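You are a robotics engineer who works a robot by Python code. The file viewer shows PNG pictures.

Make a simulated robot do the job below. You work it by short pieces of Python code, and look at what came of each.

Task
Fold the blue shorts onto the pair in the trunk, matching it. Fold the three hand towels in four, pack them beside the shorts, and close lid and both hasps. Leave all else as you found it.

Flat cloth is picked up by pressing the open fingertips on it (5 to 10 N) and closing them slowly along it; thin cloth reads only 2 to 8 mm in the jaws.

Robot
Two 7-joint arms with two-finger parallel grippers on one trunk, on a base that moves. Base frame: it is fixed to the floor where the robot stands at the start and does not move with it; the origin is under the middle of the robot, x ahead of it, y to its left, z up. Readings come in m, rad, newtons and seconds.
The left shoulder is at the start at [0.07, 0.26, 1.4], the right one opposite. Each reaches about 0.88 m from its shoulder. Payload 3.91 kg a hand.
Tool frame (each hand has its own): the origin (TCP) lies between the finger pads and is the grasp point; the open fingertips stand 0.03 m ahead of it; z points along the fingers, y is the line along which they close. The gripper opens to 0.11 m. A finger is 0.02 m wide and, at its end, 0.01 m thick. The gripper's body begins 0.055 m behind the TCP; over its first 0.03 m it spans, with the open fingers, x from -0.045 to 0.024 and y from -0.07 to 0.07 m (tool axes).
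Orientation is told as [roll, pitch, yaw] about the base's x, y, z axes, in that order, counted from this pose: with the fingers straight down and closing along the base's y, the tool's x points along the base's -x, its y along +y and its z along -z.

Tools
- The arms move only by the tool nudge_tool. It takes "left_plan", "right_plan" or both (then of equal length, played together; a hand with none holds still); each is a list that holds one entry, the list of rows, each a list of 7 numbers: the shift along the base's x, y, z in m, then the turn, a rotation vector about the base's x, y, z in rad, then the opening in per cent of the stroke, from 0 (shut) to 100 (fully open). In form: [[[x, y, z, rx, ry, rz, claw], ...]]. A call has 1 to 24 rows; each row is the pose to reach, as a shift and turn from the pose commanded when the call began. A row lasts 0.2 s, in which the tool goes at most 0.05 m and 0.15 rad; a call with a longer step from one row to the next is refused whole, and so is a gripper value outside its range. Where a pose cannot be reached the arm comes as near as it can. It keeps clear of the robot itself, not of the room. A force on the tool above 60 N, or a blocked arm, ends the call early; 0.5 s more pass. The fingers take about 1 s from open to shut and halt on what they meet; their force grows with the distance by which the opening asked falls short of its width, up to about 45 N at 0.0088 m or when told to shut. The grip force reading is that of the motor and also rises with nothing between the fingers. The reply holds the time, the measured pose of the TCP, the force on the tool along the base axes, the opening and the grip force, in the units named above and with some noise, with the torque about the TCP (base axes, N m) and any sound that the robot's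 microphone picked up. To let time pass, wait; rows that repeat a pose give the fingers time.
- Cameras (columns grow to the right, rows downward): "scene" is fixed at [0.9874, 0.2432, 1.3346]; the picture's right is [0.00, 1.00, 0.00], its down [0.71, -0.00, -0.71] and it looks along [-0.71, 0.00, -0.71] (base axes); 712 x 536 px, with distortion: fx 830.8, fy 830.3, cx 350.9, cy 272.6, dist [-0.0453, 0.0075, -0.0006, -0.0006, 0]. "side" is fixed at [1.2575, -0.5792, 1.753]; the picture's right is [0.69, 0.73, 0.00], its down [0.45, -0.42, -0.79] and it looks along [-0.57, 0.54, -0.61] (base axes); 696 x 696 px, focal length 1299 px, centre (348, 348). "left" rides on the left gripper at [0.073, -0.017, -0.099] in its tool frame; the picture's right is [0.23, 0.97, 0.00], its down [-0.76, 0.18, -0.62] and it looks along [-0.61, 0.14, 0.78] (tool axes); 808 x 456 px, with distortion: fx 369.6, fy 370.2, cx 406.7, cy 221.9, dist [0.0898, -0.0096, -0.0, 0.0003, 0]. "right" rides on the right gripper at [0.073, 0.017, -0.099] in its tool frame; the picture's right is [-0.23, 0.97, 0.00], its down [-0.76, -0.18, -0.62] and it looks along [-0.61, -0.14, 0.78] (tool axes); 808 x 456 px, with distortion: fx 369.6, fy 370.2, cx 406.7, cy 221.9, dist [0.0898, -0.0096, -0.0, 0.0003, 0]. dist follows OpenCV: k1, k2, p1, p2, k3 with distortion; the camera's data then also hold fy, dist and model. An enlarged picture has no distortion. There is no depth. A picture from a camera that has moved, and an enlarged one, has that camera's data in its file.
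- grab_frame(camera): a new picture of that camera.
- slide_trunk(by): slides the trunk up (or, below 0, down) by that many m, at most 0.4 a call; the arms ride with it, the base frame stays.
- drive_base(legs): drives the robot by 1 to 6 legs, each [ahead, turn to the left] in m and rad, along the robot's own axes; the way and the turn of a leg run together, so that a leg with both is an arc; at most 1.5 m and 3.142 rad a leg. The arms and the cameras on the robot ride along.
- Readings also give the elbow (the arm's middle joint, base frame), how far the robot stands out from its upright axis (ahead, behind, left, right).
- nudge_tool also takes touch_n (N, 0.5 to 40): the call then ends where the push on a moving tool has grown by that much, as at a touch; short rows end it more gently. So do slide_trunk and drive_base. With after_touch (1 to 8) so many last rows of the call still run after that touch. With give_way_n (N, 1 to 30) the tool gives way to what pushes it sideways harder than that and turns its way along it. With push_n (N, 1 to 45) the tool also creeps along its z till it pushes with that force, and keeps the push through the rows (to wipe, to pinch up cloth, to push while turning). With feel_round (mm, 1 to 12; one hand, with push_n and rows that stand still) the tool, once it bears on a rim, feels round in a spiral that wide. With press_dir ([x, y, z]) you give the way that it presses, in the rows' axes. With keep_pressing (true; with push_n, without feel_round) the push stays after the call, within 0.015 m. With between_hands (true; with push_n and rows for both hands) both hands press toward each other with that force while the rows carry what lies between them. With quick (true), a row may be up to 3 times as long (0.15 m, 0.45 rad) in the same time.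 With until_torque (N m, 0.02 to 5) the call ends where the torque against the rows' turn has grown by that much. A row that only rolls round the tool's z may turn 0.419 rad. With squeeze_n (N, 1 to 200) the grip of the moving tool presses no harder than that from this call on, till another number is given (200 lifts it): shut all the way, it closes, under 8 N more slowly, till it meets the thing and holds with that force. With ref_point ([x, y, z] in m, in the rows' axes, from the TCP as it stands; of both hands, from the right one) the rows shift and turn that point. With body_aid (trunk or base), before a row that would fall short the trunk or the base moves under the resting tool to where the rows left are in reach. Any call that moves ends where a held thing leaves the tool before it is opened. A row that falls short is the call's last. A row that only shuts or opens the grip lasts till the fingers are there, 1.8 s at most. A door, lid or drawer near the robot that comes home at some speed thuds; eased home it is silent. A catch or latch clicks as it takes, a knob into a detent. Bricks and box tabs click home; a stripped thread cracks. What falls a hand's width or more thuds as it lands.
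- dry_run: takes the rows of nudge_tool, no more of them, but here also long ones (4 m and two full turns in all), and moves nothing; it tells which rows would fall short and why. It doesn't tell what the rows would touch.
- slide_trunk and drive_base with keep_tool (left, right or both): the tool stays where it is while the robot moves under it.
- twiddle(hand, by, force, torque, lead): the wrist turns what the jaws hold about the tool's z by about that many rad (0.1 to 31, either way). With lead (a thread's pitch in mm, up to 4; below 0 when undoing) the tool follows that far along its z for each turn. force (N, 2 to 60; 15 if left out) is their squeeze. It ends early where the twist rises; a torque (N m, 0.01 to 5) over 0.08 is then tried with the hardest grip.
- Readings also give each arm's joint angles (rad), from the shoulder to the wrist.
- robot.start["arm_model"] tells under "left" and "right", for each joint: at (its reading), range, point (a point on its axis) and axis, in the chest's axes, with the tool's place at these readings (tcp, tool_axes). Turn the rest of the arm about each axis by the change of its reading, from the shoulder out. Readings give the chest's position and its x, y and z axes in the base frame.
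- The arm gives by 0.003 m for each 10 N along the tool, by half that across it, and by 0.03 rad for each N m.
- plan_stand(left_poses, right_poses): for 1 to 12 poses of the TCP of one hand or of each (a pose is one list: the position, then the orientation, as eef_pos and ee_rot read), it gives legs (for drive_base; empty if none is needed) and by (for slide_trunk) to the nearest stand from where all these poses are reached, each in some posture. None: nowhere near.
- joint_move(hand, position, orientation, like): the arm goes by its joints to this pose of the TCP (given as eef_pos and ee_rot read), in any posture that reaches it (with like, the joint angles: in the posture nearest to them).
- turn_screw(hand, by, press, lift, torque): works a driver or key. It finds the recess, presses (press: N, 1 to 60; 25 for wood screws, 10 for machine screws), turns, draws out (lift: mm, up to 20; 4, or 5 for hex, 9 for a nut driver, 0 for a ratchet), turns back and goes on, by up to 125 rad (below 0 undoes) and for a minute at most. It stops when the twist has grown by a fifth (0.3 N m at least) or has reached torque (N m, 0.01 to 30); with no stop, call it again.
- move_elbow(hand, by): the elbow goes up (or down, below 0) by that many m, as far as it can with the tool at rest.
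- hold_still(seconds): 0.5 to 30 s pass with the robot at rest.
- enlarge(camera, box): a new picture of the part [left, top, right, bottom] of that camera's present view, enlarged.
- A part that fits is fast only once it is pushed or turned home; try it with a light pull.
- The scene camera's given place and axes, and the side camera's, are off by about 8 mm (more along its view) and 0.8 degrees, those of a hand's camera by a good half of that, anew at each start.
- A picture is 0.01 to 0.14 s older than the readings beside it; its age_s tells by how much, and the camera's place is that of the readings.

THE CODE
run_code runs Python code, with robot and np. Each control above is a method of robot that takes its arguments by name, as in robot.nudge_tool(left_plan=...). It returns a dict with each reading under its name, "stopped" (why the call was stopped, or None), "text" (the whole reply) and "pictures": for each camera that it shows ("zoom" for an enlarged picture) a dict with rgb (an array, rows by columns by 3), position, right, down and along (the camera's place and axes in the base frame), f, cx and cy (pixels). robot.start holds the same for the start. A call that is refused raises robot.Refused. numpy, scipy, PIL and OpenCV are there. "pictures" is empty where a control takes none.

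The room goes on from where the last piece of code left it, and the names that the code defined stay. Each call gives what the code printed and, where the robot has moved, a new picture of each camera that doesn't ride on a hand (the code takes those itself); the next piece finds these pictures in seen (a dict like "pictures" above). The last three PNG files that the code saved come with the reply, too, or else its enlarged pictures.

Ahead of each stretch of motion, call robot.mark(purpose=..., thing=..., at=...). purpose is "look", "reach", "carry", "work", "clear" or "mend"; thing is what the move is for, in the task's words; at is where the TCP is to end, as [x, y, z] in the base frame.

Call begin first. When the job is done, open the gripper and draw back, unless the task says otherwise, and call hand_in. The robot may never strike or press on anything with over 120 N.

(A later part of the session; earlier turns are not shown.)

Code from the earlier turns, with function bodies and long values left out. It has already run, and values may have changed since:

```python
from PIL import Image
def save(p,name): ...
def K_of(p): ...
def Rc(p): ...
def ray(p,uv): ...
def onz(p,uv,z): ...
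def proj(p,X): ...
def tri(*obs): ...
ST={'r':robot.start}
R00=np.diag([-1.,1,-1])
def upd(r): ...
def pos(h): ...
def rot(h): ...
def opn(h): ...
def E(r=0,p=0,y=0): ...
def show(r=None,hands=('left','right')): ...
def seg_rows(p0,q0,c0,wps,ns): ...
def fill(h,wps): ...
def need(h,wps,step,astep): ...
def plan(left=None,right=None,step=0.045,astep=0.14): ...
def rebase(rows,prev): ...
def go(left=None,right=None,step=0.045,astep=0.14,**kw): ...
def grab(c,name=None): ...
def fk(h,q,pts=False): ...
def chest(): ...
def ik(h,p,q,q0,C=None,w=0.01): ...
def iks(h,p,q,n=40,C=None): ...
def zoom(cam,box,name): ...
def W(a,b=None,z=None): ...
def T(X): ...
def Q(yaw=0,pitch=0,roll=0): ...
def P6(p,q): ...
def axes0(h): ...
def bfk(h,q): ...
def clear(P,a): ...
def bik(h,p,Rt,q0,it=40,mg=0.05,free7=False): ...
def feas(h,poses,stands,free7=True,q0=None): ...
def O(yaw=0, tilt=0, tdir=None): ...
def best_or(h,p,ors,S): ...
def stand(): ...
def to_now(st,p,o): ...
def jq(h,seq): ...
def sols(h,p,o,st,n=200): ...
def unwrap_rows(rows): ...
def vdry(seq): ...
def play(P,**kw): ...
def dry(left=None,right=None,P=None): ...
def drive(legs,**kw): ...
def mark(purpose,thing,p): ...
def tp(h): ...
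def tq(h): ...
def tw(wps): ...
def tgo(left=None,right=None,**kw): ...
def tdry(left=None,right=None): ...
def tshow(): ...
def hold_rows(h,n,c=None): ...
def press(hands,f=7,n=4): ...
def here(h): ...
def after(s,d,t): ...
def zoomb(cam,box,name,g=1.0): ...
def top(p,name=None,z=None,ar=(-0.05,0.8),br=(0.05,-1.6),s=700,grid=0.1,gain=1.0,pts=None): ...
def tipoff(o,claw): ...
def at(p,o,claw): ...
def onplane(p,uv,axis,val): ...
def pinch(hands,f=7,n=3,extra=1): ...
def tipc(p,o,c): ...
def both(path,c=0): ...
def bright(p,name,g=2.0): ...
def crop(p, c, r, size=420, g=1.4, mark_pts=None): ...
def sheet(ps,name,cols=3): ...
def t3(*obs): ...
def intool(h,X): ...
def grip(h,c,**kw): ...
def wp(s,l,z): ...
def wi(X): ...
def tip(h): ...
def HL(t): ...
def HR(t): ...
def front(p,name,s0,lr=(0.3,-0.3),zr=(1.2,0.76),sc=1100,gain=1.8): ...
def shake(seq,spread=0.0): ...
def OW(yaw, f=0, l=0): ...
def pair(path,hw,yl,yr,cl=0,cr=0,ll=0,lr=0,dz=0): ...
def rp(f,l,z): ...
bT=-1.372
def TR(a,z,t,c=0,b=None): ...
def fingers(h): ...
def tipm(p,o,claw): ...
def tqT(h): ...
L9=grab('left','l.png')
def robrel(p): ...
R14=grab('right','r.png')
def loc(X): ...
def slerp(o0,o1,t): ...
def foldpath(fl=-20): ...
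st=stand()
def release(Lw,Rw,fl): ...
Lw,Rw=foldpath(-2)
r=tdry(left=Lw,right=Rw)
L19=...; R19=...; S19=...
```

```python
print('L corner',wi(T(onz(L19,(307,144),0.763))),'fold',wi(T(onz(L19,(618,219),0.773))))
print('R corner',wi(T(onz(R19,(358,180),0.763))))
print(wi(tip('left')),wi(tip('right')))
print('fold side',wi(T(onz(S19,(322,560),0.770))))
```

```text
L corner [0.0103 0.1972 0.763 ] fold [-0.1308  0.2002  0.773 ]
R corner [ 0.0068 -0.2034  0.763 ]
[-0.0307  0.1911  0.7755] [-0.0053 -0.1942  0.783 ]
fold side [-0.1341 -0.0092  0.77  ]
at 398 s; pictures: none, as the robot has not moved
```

```python
oL=tq('left');oR=tq('right')
L=[tipc(wp(-0.030,0.192,0.777),oL,16),tipc(wp(-0.026,0.224,0.783),OW(90,0,6),18),tipc(wp(-0.03,0.24,0.84),OW(95,4,0),24),tipc(wp(-0.04,0.25,0.93),OW(120,10,-10),30),tipc(wp(-0.05,0.25,1.0),OW(140,12,-15),35)]
R=[tipc(wp(-0.005,-0.194,0.787),oR,14),tipc(wp(-0.005,-0.224,0.795),oR,16),tipc(wp(-0.02,-0.225,0.85),O(65,38,110),24),tipc(wp(-0.05,-0.12,0.9),O(140,20,70),36),tipc(wp(-0.07,-0.01,0.88),OW(180,12,0),44)]
r=tdry(left=L,right=R)
if 'every row' in r['text']:
    mark('clear','green towel',L[2][0])
    tgo(left=L[:1],right=R[:1])
    tgo(left=L[1:3],right=R[1:3],step=0.03)
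    C19=grab('scene');S19=grab('side','s.png');R19=grab('right','r.png')
```

```text
every row is in reach
t 398.7 stand [-0.259 -0.789 34.732  1.321]
  left [ 0.1437 -0.2814  0.8065] z [-0.09  0.12 -0.99] y [-0.91 -0.42  0.04] F [ 0.5 -0.2  0.1] open 0.018 grip 0.0 q [ 1.27 -0.07 -2.34  0.53 -1.    0.33 -2.48]
  right [ 0.3367 -0.639   0.8079] z [-0.3   0.64 -0.7 ] y [-0.55  0.48  0.68] F [ 0.1 -1.2 -1.1] open 0.0158 grip 0.0 q [ 0.94  0.59 -1.48  1.01 -0.68  0.41  1.79]
t 400.4 stand [-0.259 -0.789 34.732  1.32 ]
  left [ 0.1193 -0.2367  0.8705] z [ 0.06  0.03 -1.  ] y [-0.86 -0.5  -0.07] F [-0.1 -0.1 -0.1] open 0.0248 grip 0.1 q [ 1.44  0.3  -2.11  1.06 -0.94  0.11 -2.37]
  right [ 0.3325 -0.6695  0.8736] z [-0.21  0.58 -0.79] y [-0.85  0.29  0.43] F [-0.2 -1.3 -0.7] open 0.0266 grip 0.1 q [ 1.08  0.78 -1.56  1.44 -0.69  0.16  1.6 ]
at 400 s; pictures: scene, side, s.png, r.png
```

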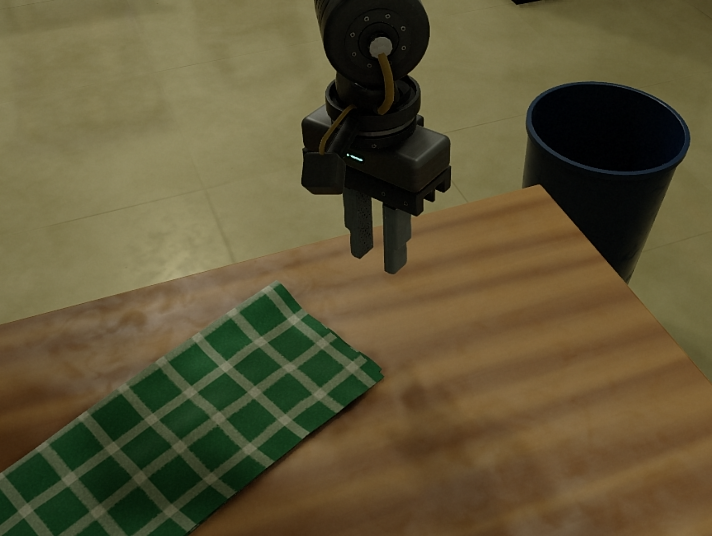

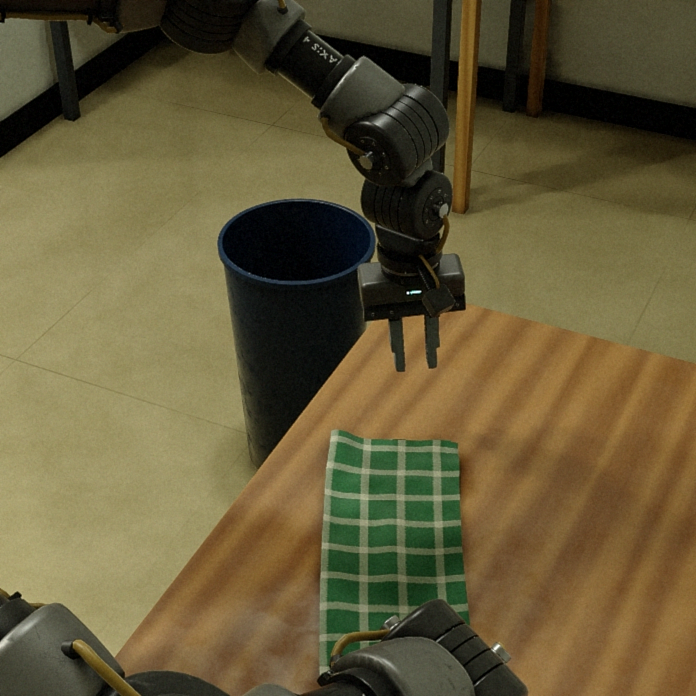

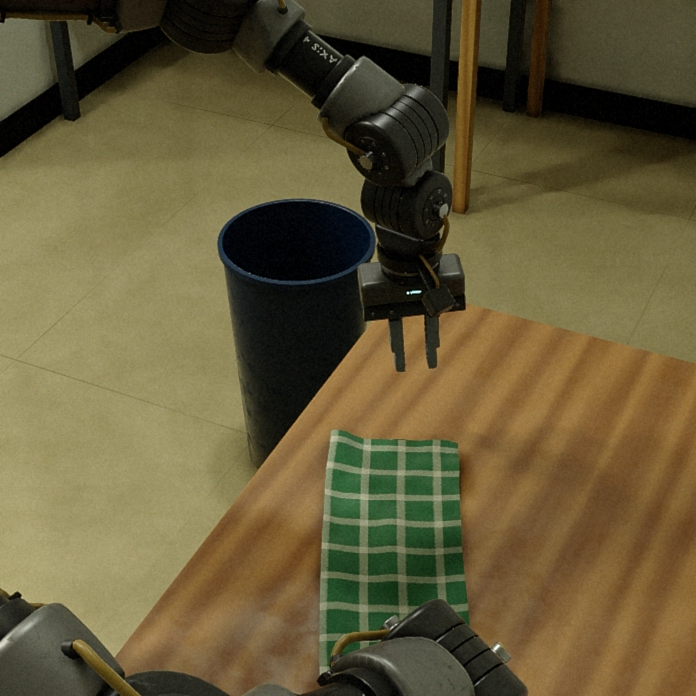

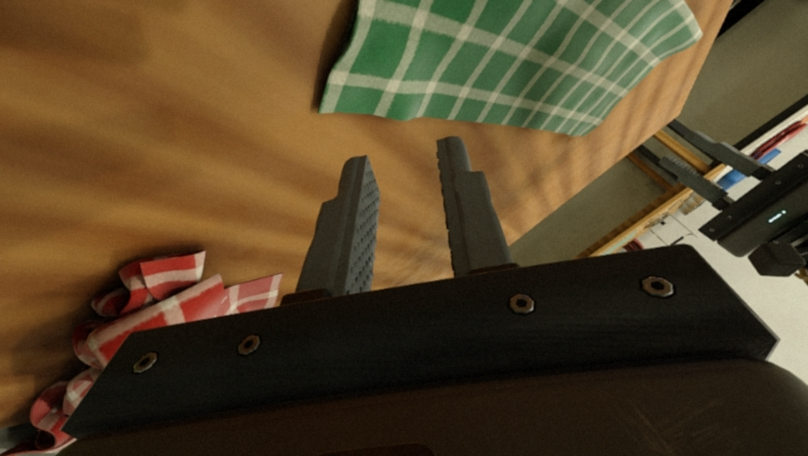

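```python
for n,p,uv,z in (('RF',R19,(320,112),0.766),('RN',R19,(580,136),0.772),('LF',C19,(383,378),0.766),('LN',C19,(277,281),0.775)):
    print(n,wi(T(onz(p,uv,z))))
for f in (0,4,8):
    print(f,end=' ');tdry(right=[tipc(wp(-0.05,-0.12,0.9),O(140,20,70),36),tipc(wp(-0.0645,-0.003,0.82),OW(180,f,0),60),tipc(wp(-0.0645,-0.003,0.757),OW(180,f,0),60),tipc(wp(-0.0645,-0.003,1.0),OW(180,f,0),0),tipc(wp(-0.0645,-0.003,1.11),OW(180,f,0),0)])
print(bT)
```

```text
RF [ 0.0147 -0.2101  0.766 ]
RN [0.01   0.1401 0.772 ]
LF [0.0198 0.1827 0.766 ]
LN [-0.1254  0.1934  0.775 ]
0 every row is in reach
4 every row is in reach
8 every row is in reach
-1.372
at 400 s; pictures: scene, side
```

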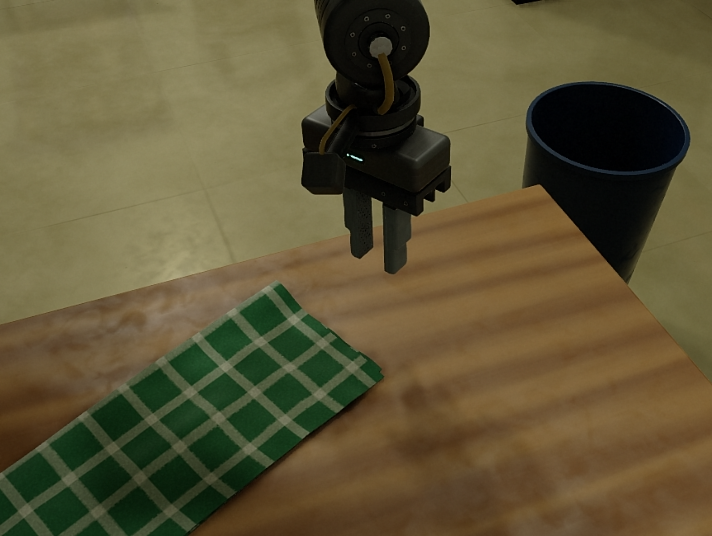

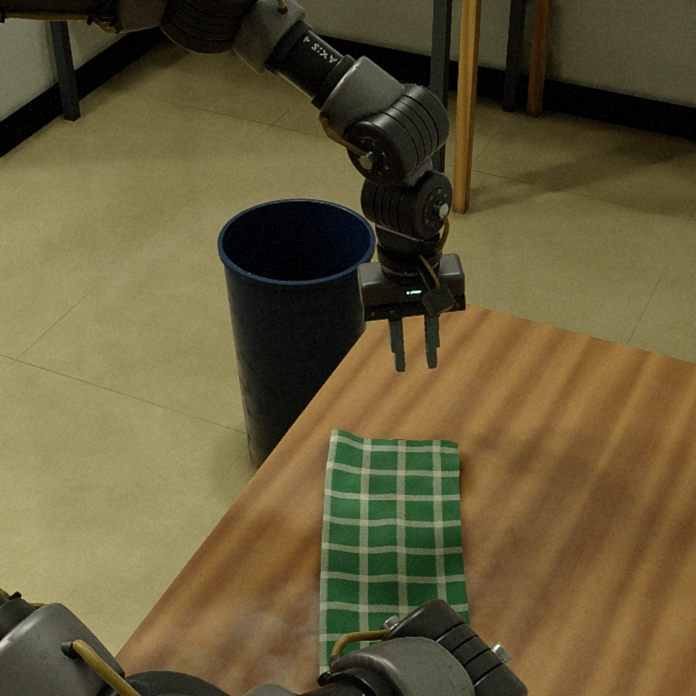

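```python
i1=top(R14,None,z=0.77,ar=(0.42,0.74),br=(-0.42,-0.72),s=2000,grid=0.05,gain=1.5)
i2=top(R19,None,z=0.77,ar=(0.42,0.74),br=(-0.42,-0.72),s=2000,grid=0.05,gain=1.8)
i3=top(L9,None,z=0.77,ar=(0.42,0.74),br=(-0.42,-0.72),s=2000,grid=0.05,gain=1.8)
Image.fromarray(np.hstack([i1,i2])).save('t.png');Image.fromarray(i3).save('t2.png')
```

```text
at 400 s; pictures: t.png, t2.png
```

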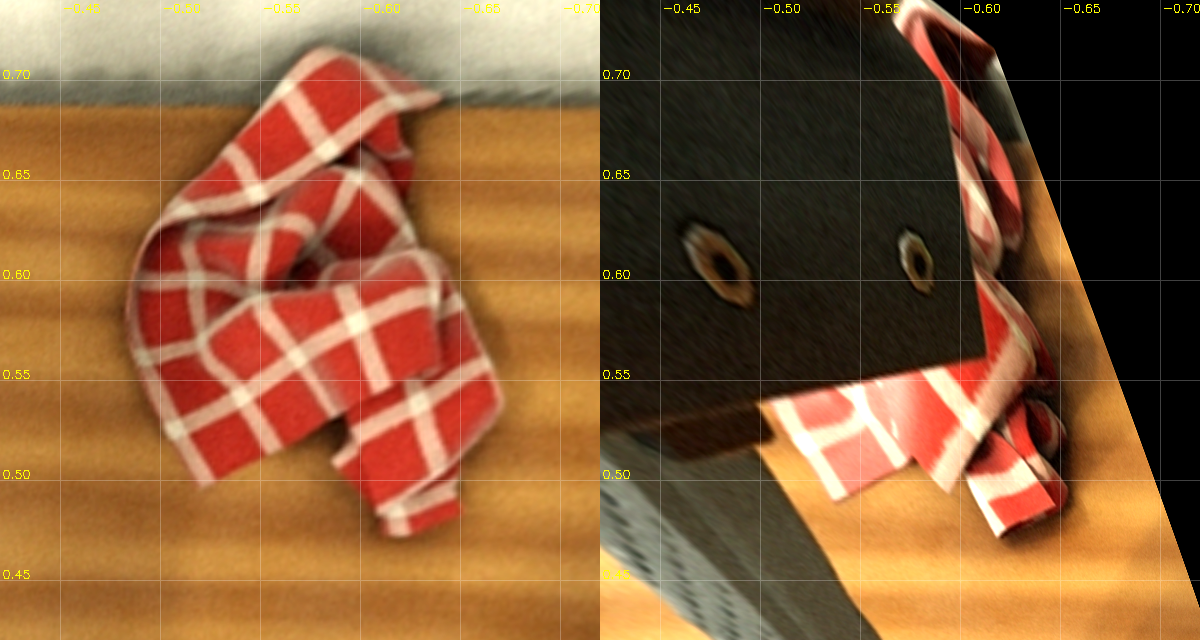

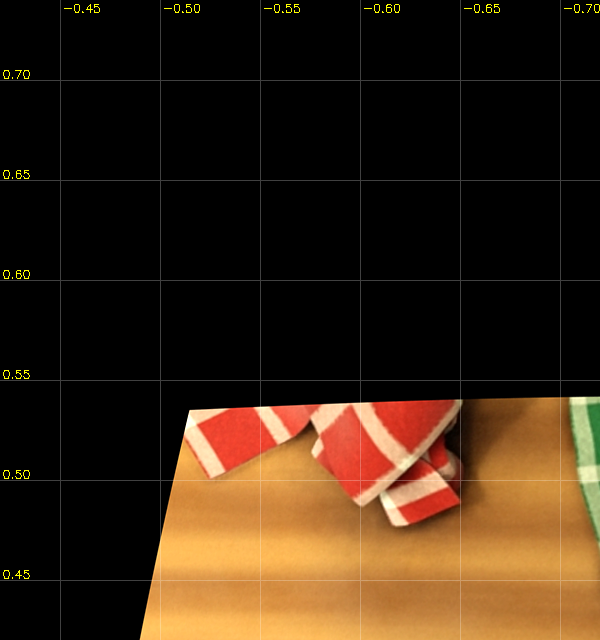

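```python
cs,cl=-0.0615,-0.005
Rw=[tipc(wp(-0.04,-0.13,0.88),O(135,20,75),40),tipc(wp(cs,cl,0.815),OW(180,2,0),56)]
Lw=[(np.array([0.03,-0.19,0.98]),O(185,14,50),30),(np.array([-0.087,-0.119,1.04]),O(258,28,78),34)]
r=tdry(left=Lw,right=Rw)
if 'every row' in r['text']:
    mark('reach','green towel',Rw[-1][0])
    tgo(left=Lw,right=Rw)
    R20=grab('right','r.png');C20=grab('scene');S20=grab('side')
    M=tq('right').as_matrix()@R00
    top(R20,'t.png',z=0.766,ar=(0.05,0.35),br=(-0.24,-0.70),s=1700,grid=0.05,gain=1.5,pts=fingers('right'))
```

```text
every row is in reach
t 405.2 stand [-0.259 -0.79  34.729  1.32 ]
  left [-0.0871 -0.1185  1.0399] z [ 0.1   0.46 -0.88] y [ 0.98 -0.21 -0.  ] F [0.6 0.3 0.2] open 0.0367 grip 0.0 q [ 1.81  0.94 -2.09  1.95 -1.3  -0.46  0.18]
  right [ 0.1962 -0.4708  0.8456] z [ 0.03  0.01 -1.  ] y [ 0.42 -0.91  0.  ] F [ 0.5 -0.4 -0.5] open 0.0598 grip 0.1 q [ 1.39 -0.21 -2.22  0.94 -0.96  0.16 -0.13]
at 405 s; pictures: scene, side, r.png, t.png
```

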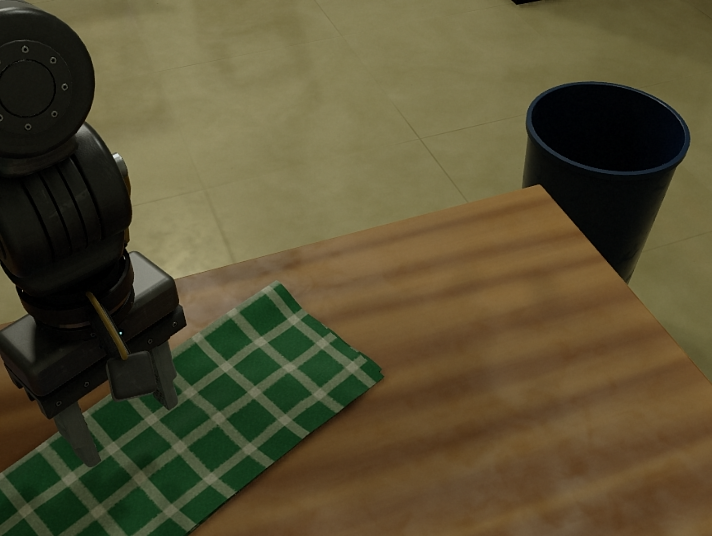

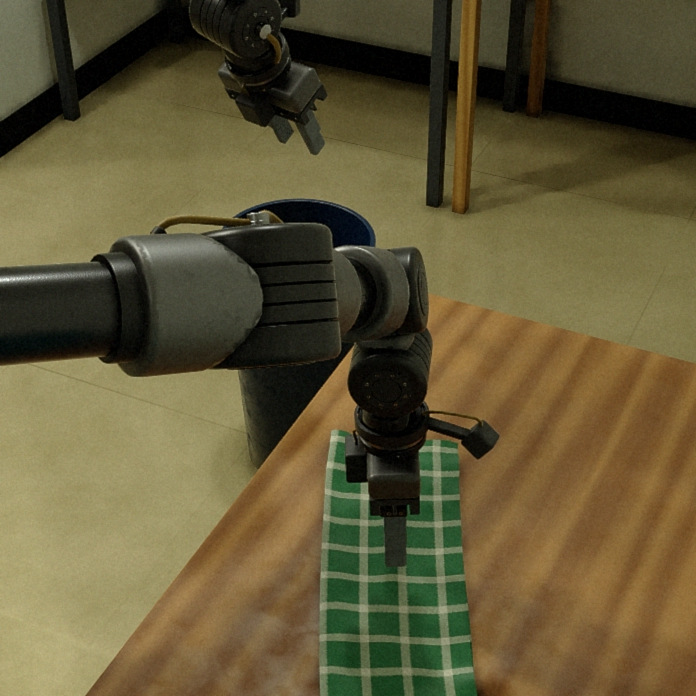

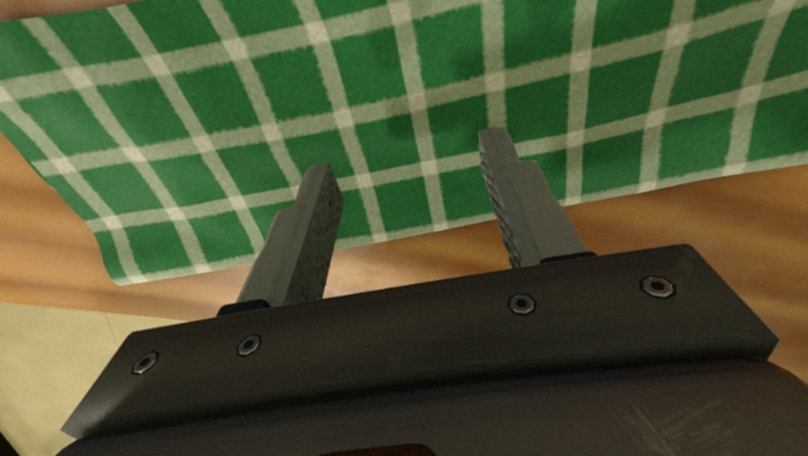

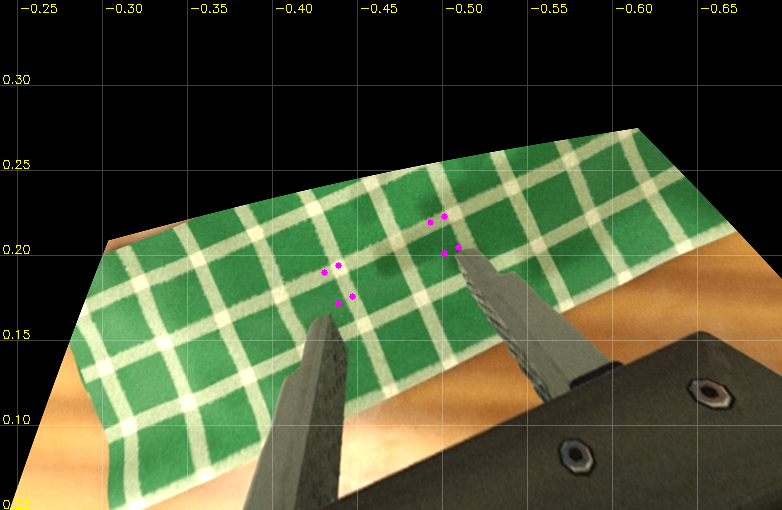

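```python
cs,cl=-0.060,-0.007
mark('work','green towel',wp(cs,cl,0.794))
tgo(right=[tipc(wp(cs,cl,0.775),OW(180,2,0),56),tipc(wp(cs,cl,0.7642),OW(180,2,0),56)],step=0.03)
r=press(['right'],7,3)
rows=[[0,0,0,0,0,0,c] for c in (42,28,16)]
r=play({'right':rows},push_n=7,press_dir=[0,0,-1]);tshow()
R21=grab('right','r0.png')
r=grip('right',0)
R21=grab('right','r.png')
```

```text
t 406.3 stand [-0.259 -0.789 34.732  1.321]
  left [-0.087  -0.1184  1.0397] z [ 0.1   0.46 -0.88] y [ 0.98 -0.21 -0.  ] F [ 0.4 -0.1 -0.2] open 0.0367 grip 0.1 q [ 1.81  0.94 -2.09  1.95 -1.3  -0.46  0.18]
  right [ 0.1975 -0.4721  0.7939] z [ 0.03  0.02 -1.  ] y [ 0.42 -0.91 -0.  ] F [ 0.6 -0.2 -0.3] open 0.0598 grip 0.1 q [ 1.24 -0.26 -2.23  0.7  -0.94  0.16 -0.27]
clock: 407.1

t 407.1 stand [-0.26  -0.79  34.729  1.321]
  left [-0.0878 -0.1188  1.0401] z [ 0.1   0.46 -0.88] y [ 0.98 -0.21 -0.  ] F [ 0.6 -0.2 -0.4] open 0.0367 grip 0.1 q [ 1.81  0.94 -2.09  1.95 -1.3  -0.46  0.18]
  right [ 0.1976 -0.4717  0.7922] z [ 0.04  0.02 -1.  ] y [ 0.42 -0.91 -0.  ] F [ 1.8 -0.5  7.8] open 0.0598 grip 1.0 q [ 1.23 -0.26 -2.24  0.68 -0.94  0.16 -0.28]
t 408.9 stand [-0.26  -0.79  34.724  1.321]
  left [-0.0876 -0.1188  1.0401] z [ 0.1   0.46 -0.88] y [ 0.98 -0.21 -0.  ] F [ 0.6 -0.  -0.4] open 0.0367 grip 0.1 q [ 1.81  0.94 -2.09  1.95 -1.3  -0.46  0.18]
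  right [ 0.197  -0.4716  0.7922] z [ 0.03  0.02 -1.  ] y [ 0.42 -0.91 -0.  ] F [ 0.9 -2.1  6.9] open 0.0176 grip 1.9 q [ 1.23 -0.26 -2.23  0.68 -0.94  0.16 -0.28]
t 409.8 stand [-0.26  -0.79  34.736  1.321]
  left [-0.0876 -0.1186  1.04  ] z [ 0.1   0.46 -0.88] y [ 0.98 -0.21 -0.  ] F [ 0.6 -0.  -0.3] open 0.0367 grip 0.0 q [ 1.81  0.94 -2.09  1.95 -1.3  -0.46  0.18]
  right [ 0.1969 -0.4714  0.7922] z [ 0.03  0.02 -1.  ] y [ 0.42 -0.91 -0.  ] F [ 0.3 -0.4  6.5] open 0.0029 grip 44.7 q [ 1.23 -0.26 -2.23  0.68 -0.94  0.16 -0.28]
at 410 s; pictures: scene, side, r0.png, r.png
```

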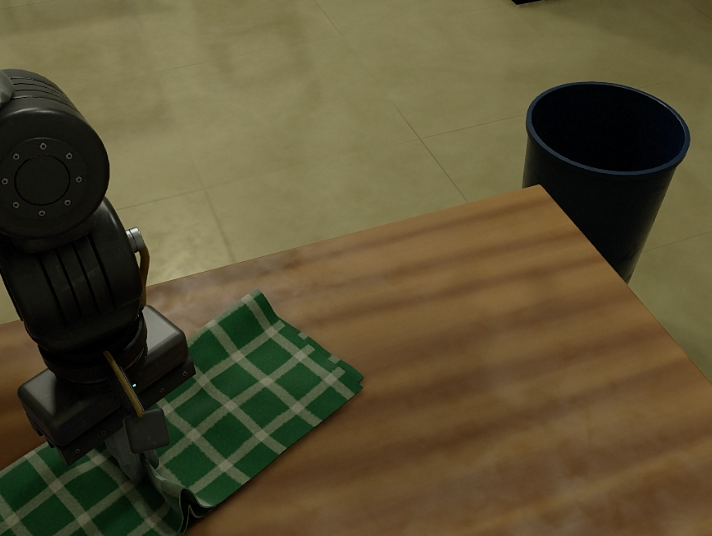

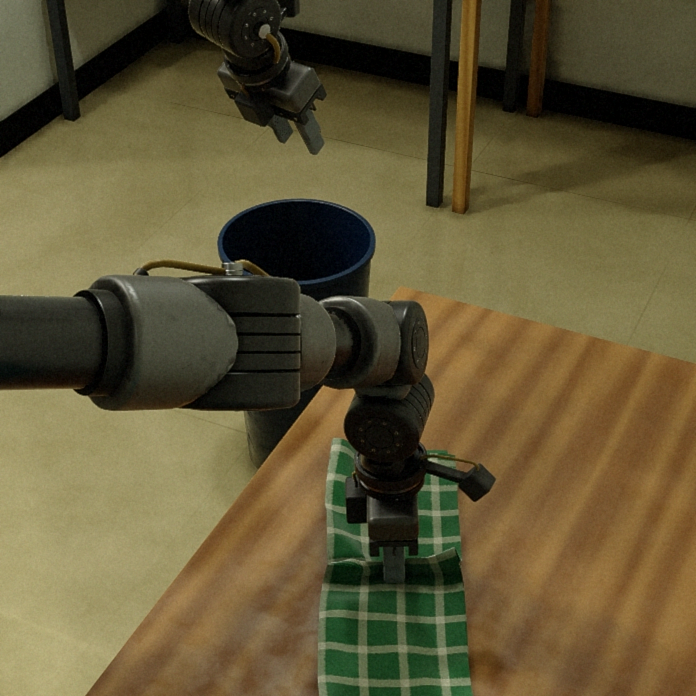

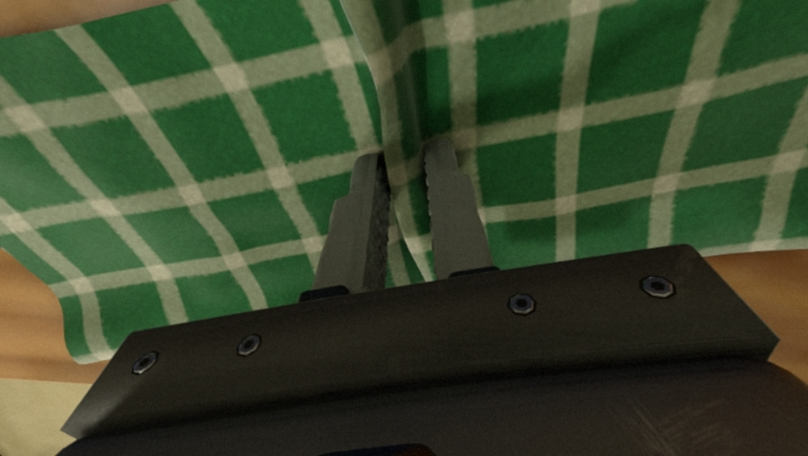

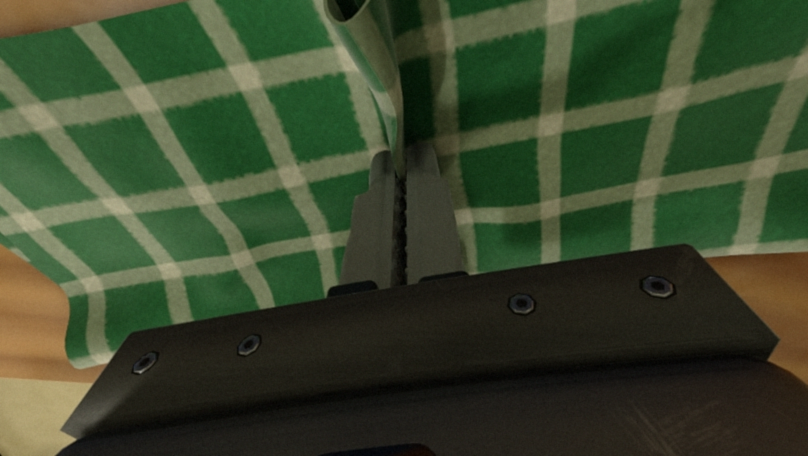

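```python
o=tq('right');p0=tip('right')
mark('carry','green towel',p0+[0,0,0.3])
tgo(right=[tipc(p0+[0,0,0.03],o,0),tipc(p0+[0,0,0.17],o,0),tipc(p0+[0,0,0.22],o,0),tipc(p0+[0,0,0.27],o,0)],step=0.036)
R22=grab('right','r.png');C22=grab('scene');S22=grab('side')
Zs=zoomb('side',[290,340,520,570],'zs.png',1.8)
```

```text
t 412.1 stand [-0.259 -0.789 34.732  1.321]
  left [-0.0868 -0.1182  1.0396] z [ 0.1   0.46 -0.88] y [ 0.98 -0.21 -0.  ] F [ 0.7 -0.2  0. ] open 0.0367 grip 0.0 q [ 1.81  0.94 -2.09  1.95 -1.3  -0.46  0.18]
  right [ 0.197  -0.472   1.0586] z [ 0.03  0.02 -1.  ] y [ 0.42 -0.91 -0.  ] F [ 0.5 -0.3 -0.5] open 0.0029 grip 45.1 q [ 1.78 -0.08 -1.95  1.32 -1.23  0.26  0.01]
at 413 s; pictures: scene, side, r.png, zs.png
```

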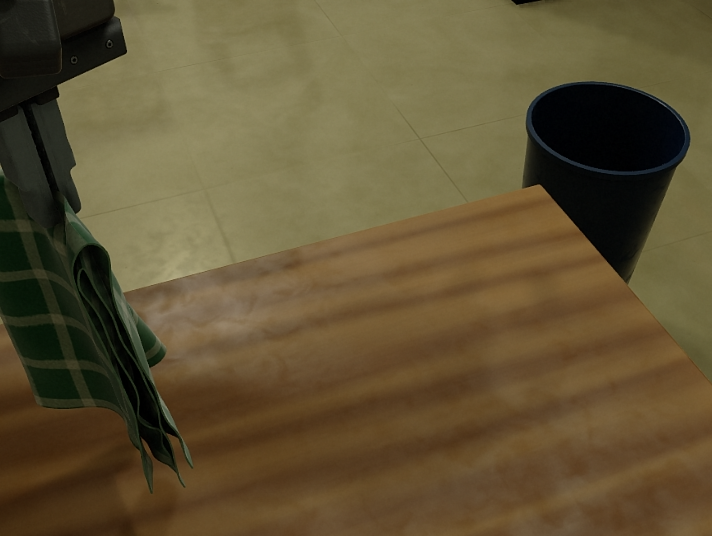

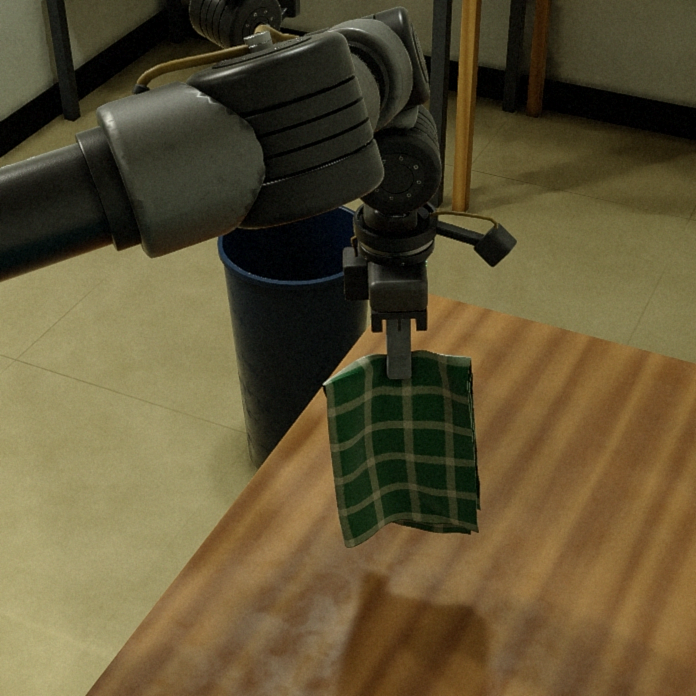

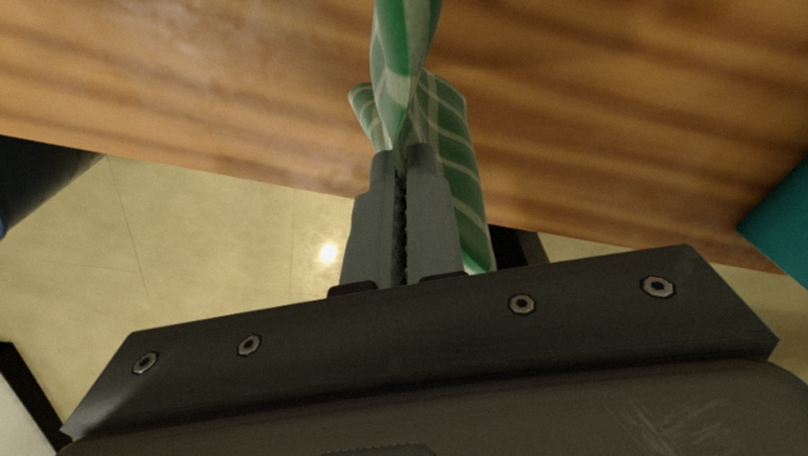

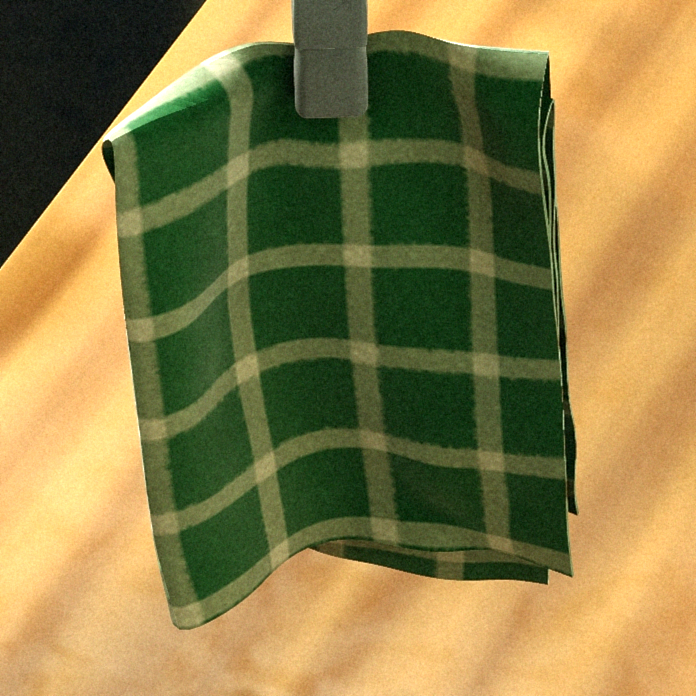

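```python
bT=-1.38
mark('carry','green towel',(0.3,bT,1.06))
p0=tip('right')
tgo(right=[tipc((p0[0],p0[1]-0.02,1.11),OW(180,0,0),0)])
drive([(0,-23.2-stand()[2])])
tshow()
pa=tip('right')
A=[tipc((0.27,-1.19,1.10),O(208,6,0),0),TR(0.30,1.05,14)]
B=[TR(0.345,0.96,22),TR(0.327,0.936,24),TR(0.27,0.915,22),TR(0.197,0.872,14),TR(0.15,0.827,6),TR(0.132,0.803,3)]
tdry(right=A+B)
R23=grab('right','r.png');L23=grab('left','l.png')
```

```text
t 414.0 stand [-0.259 -0.789 34.736  1.32 ]
  left [-0.0874 -0.1183  1.0395] z [ 0.1   0.46 -0.88] y [ 0.98 -0.21 -0.  ] F [ 0.5 -0.3 -0.1] open 0.0367 grip 0.0 q [ 1.81  0.94 -2.09  1.95 -1.3  -0.46  0.18]
  right [ 0.1974 -0.4915  1.1397] z [ 0. -0. -1.] y [ 0.42 -0.91  0.  ] F [ 0.4 -0.6 -0.9] open 0.0029 grip 45.1 q [ 1.99 -0.04 -2.    1.42 -1.2   0.47  0.06]
drive None [ -0.2587  -0.7888 -24.4504   1.3197]
t 417.3 stand [ -0.259  -0.789 -24.45    1.32 ]
  left [ 0.4056 -0.5932  1.0394] z [ 0.44  0.15 -0.88] y [ 0.32 -0.95 -0.  ] F [ 0.5 -0.4  0. ] open 0.0367 grip 0.1 q [ 1.81  0.94 -2.09  1.95 -1.31 -0.46  0.18]
  right [ 0.2316 -1.0292  1.14  ] z [-0. -0. -1.] y [-0.57 -0.82  0.  ] F [-0.3 -1.  -0.7] open 0.0029 grip 44.8 q [ 1.98 -0.04 -1.99  1.42 -1.2   0.47  0.06]
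every row is in reach
at 418 s; pictures: scene, side, r.png, l.png
```

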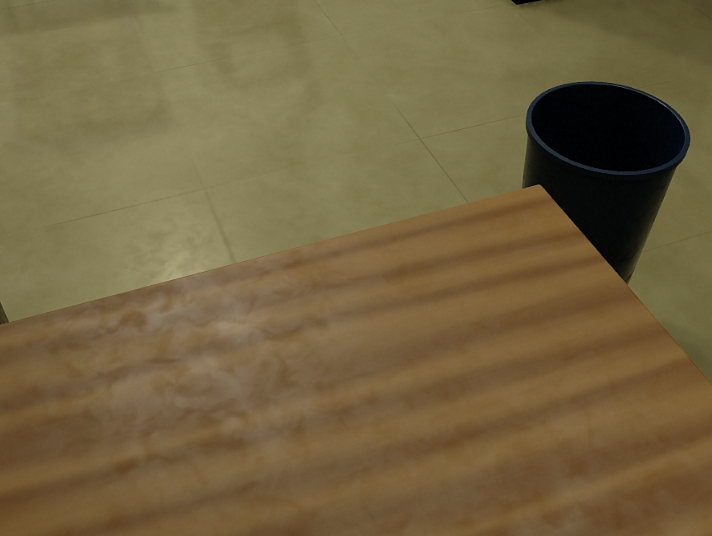

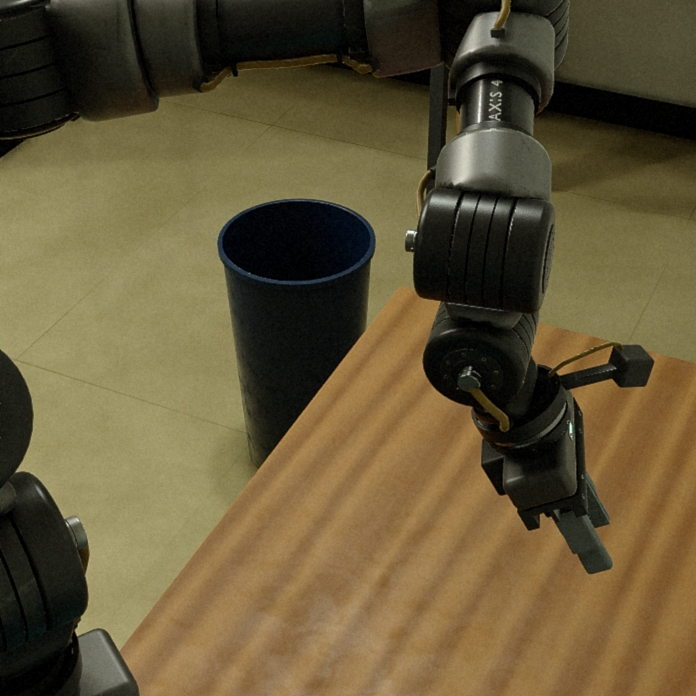

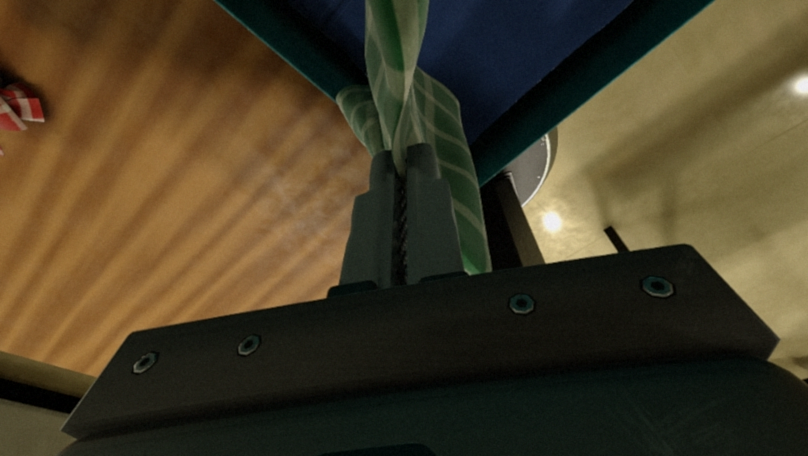

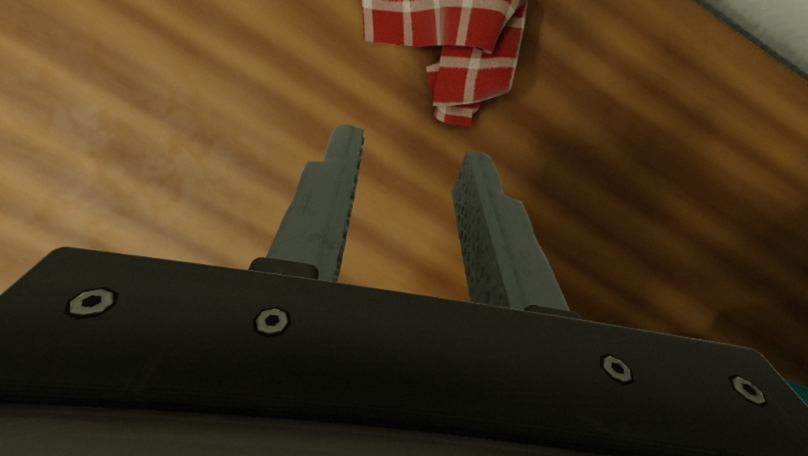

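```python
mark('carry','green towel',A[-1][0])
tgo(right=A,step=0.04,astep=0.12)
R23=grab('right','r.png')
top(R23,'t.png',z=0.775,ar=(0.04,0.42),br=(-1.2,-1.54),s=2000,grid=0.05,gain=1.4)
```

```text
t 423.4 stand [ -0.259  -0.789 -24.416   1.32 ]
  left [ 0.4052 -0.5934  1.0397] z [ 0.44  0.15 -0.88] y [ 0.32 -0.95 -0.  ] F [ 0.3 -0.6  0.1] open 0.0367 grip 0.0 q [ 1.81  0.94 -2.09  1.95 -1.31 -0.46  0.18]
  right [ 0.292  -1.3803  1.0784] z [ 0.24  0.   -0.97] y [0.97 0.   0.24] F [-0.  -0.6 -0.6] open 0.0029 grip 45.2 q [ 1.8   0.28 -2.44  0.8  -0.79  0.63 -2.78]
at 424 s; pictures: scene, side, r.png, t.png
```

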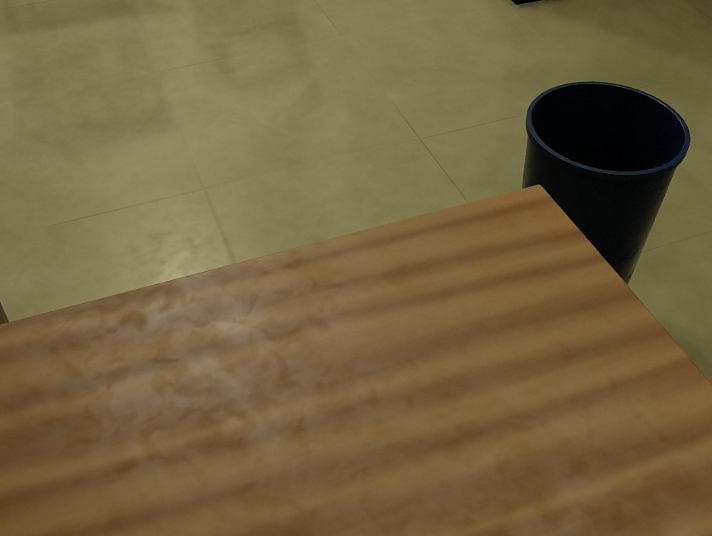

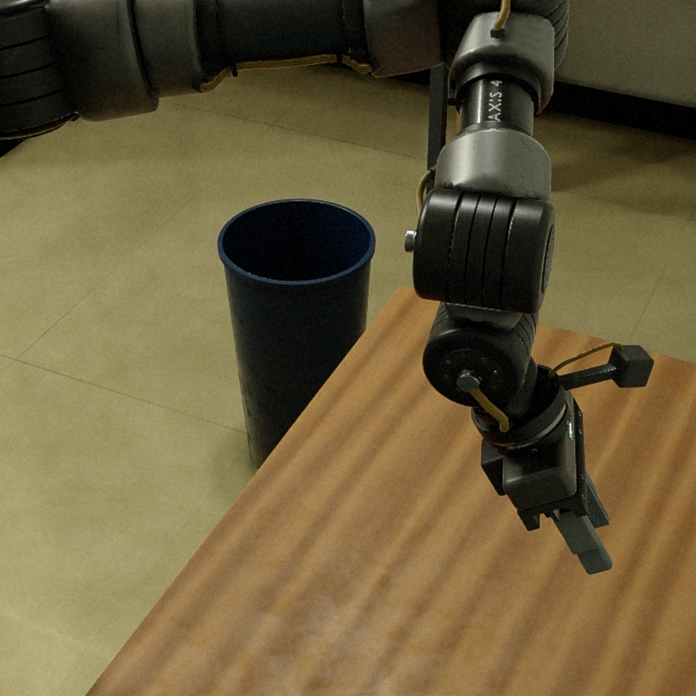

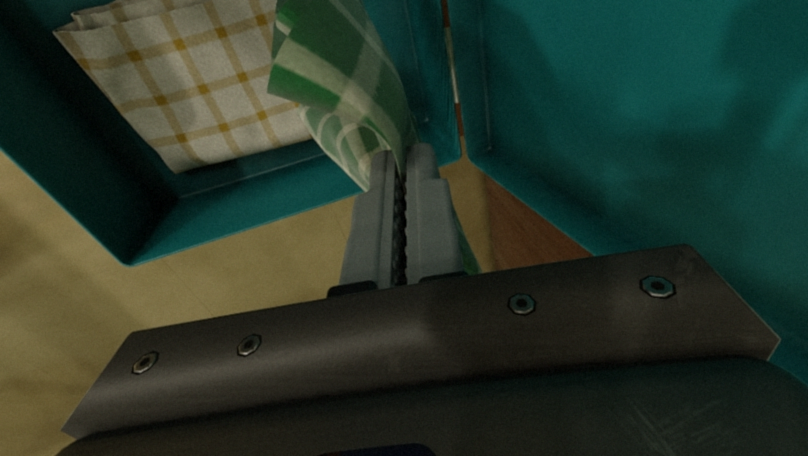

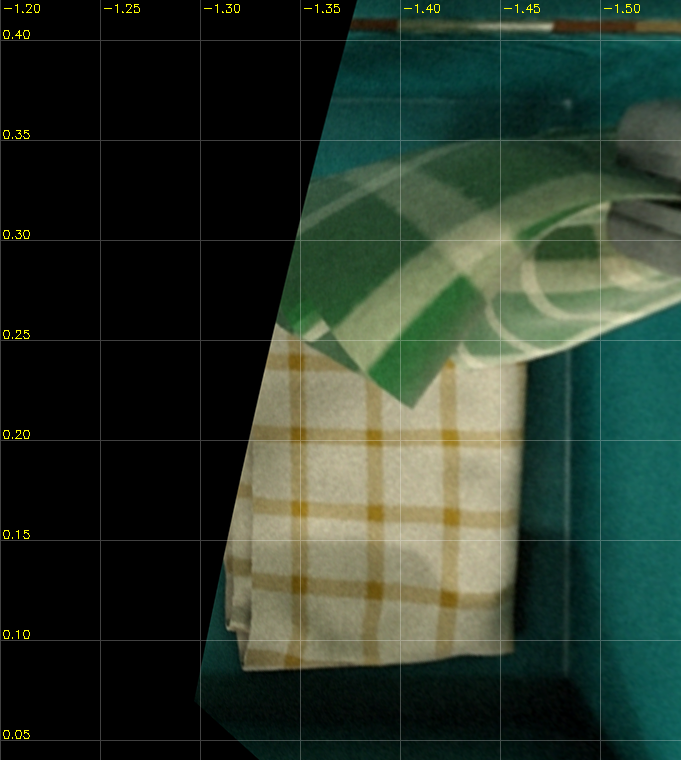

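```python
st=stand()
def layB(t0): return [TR(0.305,1.05,t0),TR(0.312,0.95,t0),TR(0.30,0.932,t0),TR(0.262,0.912,0),TR(0.197,0.872,2),TR(0.15,0.827,3),TR(0.132,0.803,3)]
for t0 in (0,-6,-12):
    print(t0,'now',end=' ');tdry(right=layB(t0))
    print(t0,'low',end=' ');vdry([(st-[0,0,0,0.0 if i==0 else 0.1],{'right':w}) for i,w in enumerate(layB(t0))])
    print(t0,'turn',end=' ');vdry([(st+[0,0,14,0],{'right':w}) for i,w in enumerate(layB(t0))])
Zr=zoomb('right',[230,0,500,200],'zr.png',1.8)
```

```text
0 now right hand would fall short: row 2, 3, 4, 5, 6 (row 2: joint 3 at its end (1 is at the shoulder); short by 0.008 m and 0.157 rad; another posture of the arm reaches the last pose; with body_aid the robot looks for a place from which the rows are in reach)
0 low right hand would fall short: row 1, 2, 3, 4 (row 1: joint 3 at its end (1 is at the shoulder); short by 0.008 m and 0.157 rad; another posture of the arm reaches the last pose; with body_aid the robot looks for a place from which the rows are in reach)
0 turn every row is in reach
-6 now right hand would fall short: row 1, 2, 3, 4, 5, 6 (row 1: joint 3 at its end (1 is at the shoulder); short by 0.004 m and 0.087 rad; another posture of the arm reaches the last pose; with body_aid the robot looks for a place from which the rows are in reach)
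-6 low right hand would fall short: row 1, 2, 3, 4 (row 1: joint 3 at its end (1 is at the shoulder); short by 0.012 m and 0.262 rad; another posture of the arm reaches the last pose; with body_aid the robot looks for a place from which the rows are in reach)
-6 turn right hand would fall short: row 1, 2, 3 (row 1: joint 3, 7 at its end (1 is at the shoulder); short by 0.065 m and 0.14 rad; another posture of the arm reaches the last pose; with body_aid the robot looks for a place from which the rows are in reach)
-12 now right hand would fall short: row 1, 2, 3, 4, 5, 6, 7, 8 (row 1: joint 3 at its end (1 is at the shoulder); short by 0.003 m and 0.052 rad; another posture of the arm reaches the last pose; with body_aid the robot looks for a place from which the rows are in reach)
-12 low right hand would fall short: row 1, 2, 3, 4 (row 1: joint 3 at its end (1 is at the shoulder); short by 0.015 m and 0.367 rad; another posture of the arm reaches the last pose; with body_aid the robot looks for a place from which the rows are in reach)
-12 turn right hand would fall short: row 1, 2, 3, 4 (row 1: joint 3, 7 at its end (1 is at the shoulder); short by 0.11 m and 0.314 rad; another posture of the arm reaches the last pose; with body_aid the robot looks for a place from which the rows are in reach)
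at 426 s; pictures: scene, side, zr.png
```

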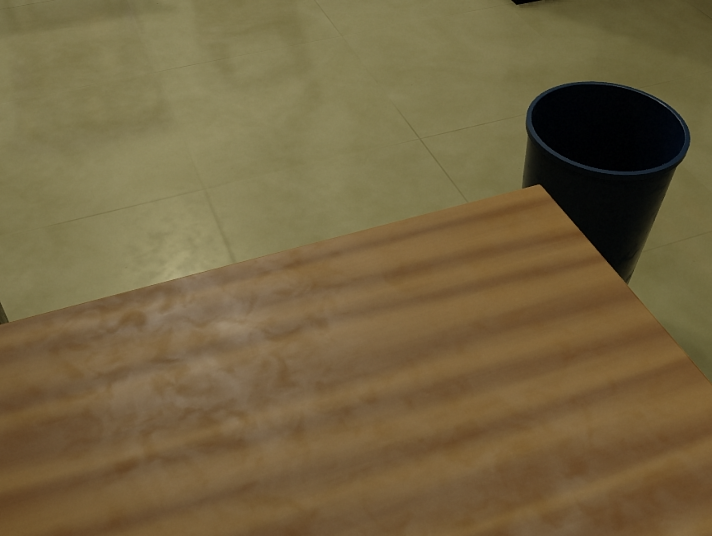

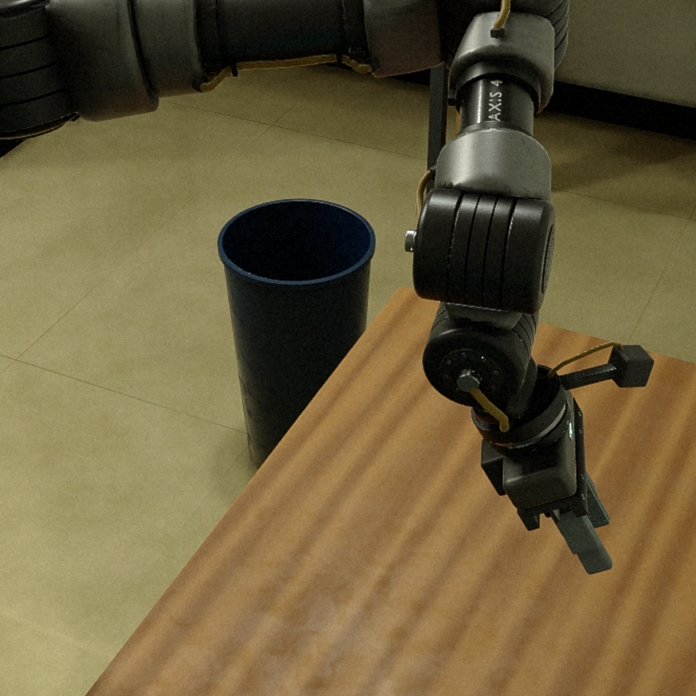

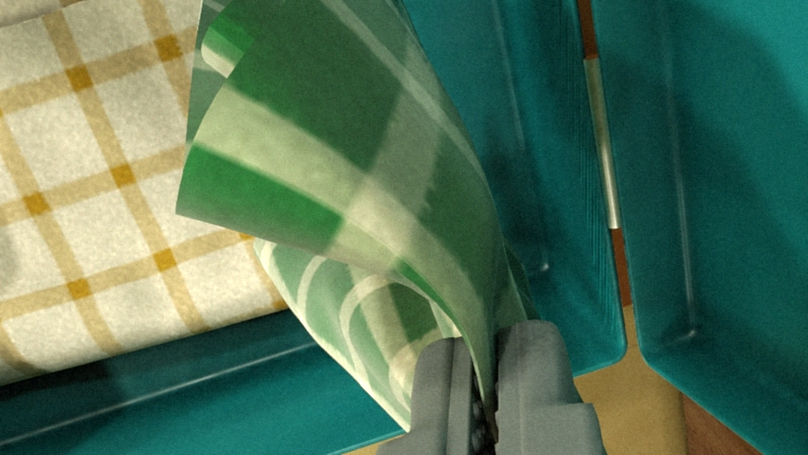

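```python
print([l for l in ST['r']['text'].split('\n') if 'stand' in l or 'out' in l])
def arc(st,d,t):
    a=np.radians(st[2]+t/2);return np.array([st[0]+d*np.cos(a),st[1]+d*np.sin(a),st[2]+t,st[3]])
for d,t in ((0.06,8),(0.06,14),(0.08,10),(0.04,18),(0,24)):
    s2=arc(st,d,t)
    for t0 in (-12,):
        print(d,t,s2.round(3),t0,end=' ');vdry([(s2,{'right':w}) for w in [TR(0.30,1.05,14)]+layB(t0)])
    print('   left',end=' ');vdry([(s2,{'left':tipc((0.52,-0.545,z),O(208,30,28),30)}) for z in (0.85,0.76)])
```

```text
["right joints allow a turn about the tool's z of: [6.283, -0.349]", 'stands out: [0.79, 0.28, 0.63, 0.42]']
0.06 8 [ -0.203  -0.81  -16.416   1.32 ] -12 right hand would fall short: row 2, 3, 4 (row 2: joint 3, 7 at its end (1 is at the shoulder); short by 0.004 m and 0.07 rad; another posture of the arm reaches the last pose; with body_aid the robot looks for a place from which the rows are in reach)
   left every row is in reach
0.06 14 [ -0.202  -0.807 -10.416   1.32 ] -12 every row is in reach
   left every row is in reach
0.08 10 [ -0.183  -0.816 -14.416   1.32 ] -12 every row is in reach
   left every row is in reach
0.04 18 [-0.22  -0.8   -6.416  1.32 ] -12 right hand would fall short: row 2, 3 (row 2: joint 3, 7 at its end (1 is at the shoulder); short by 0.002 m and 0.052 rad; another posture of the arm reaches the last pose; with body_aid the robot looks for a place from which the rows are in reach)
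   left every row is in reach
0 24 [-0.259 -0.789 -0.416  1.32 ] -12 right hand would fall short: row 2, 3, 4 (row 2: joint 3, 7 at its end (1 is at the shoulder); short by 0.006 m and 0.122 rad; another posture of the arm reaches the last pose; with body_aid the robot looks for a place from which the rows are in reach)
   left left hand would fall short: row 2 (row 2: joint 3 at its end (1 is at the shoulder); short by 0.09 m and 0.0 rad; the last pose is in reach with the trunk moved by -0.05 m; with body_aid the robot looks for a place from which the rows are in reach)
at 426 s; pictures: scene, side
```

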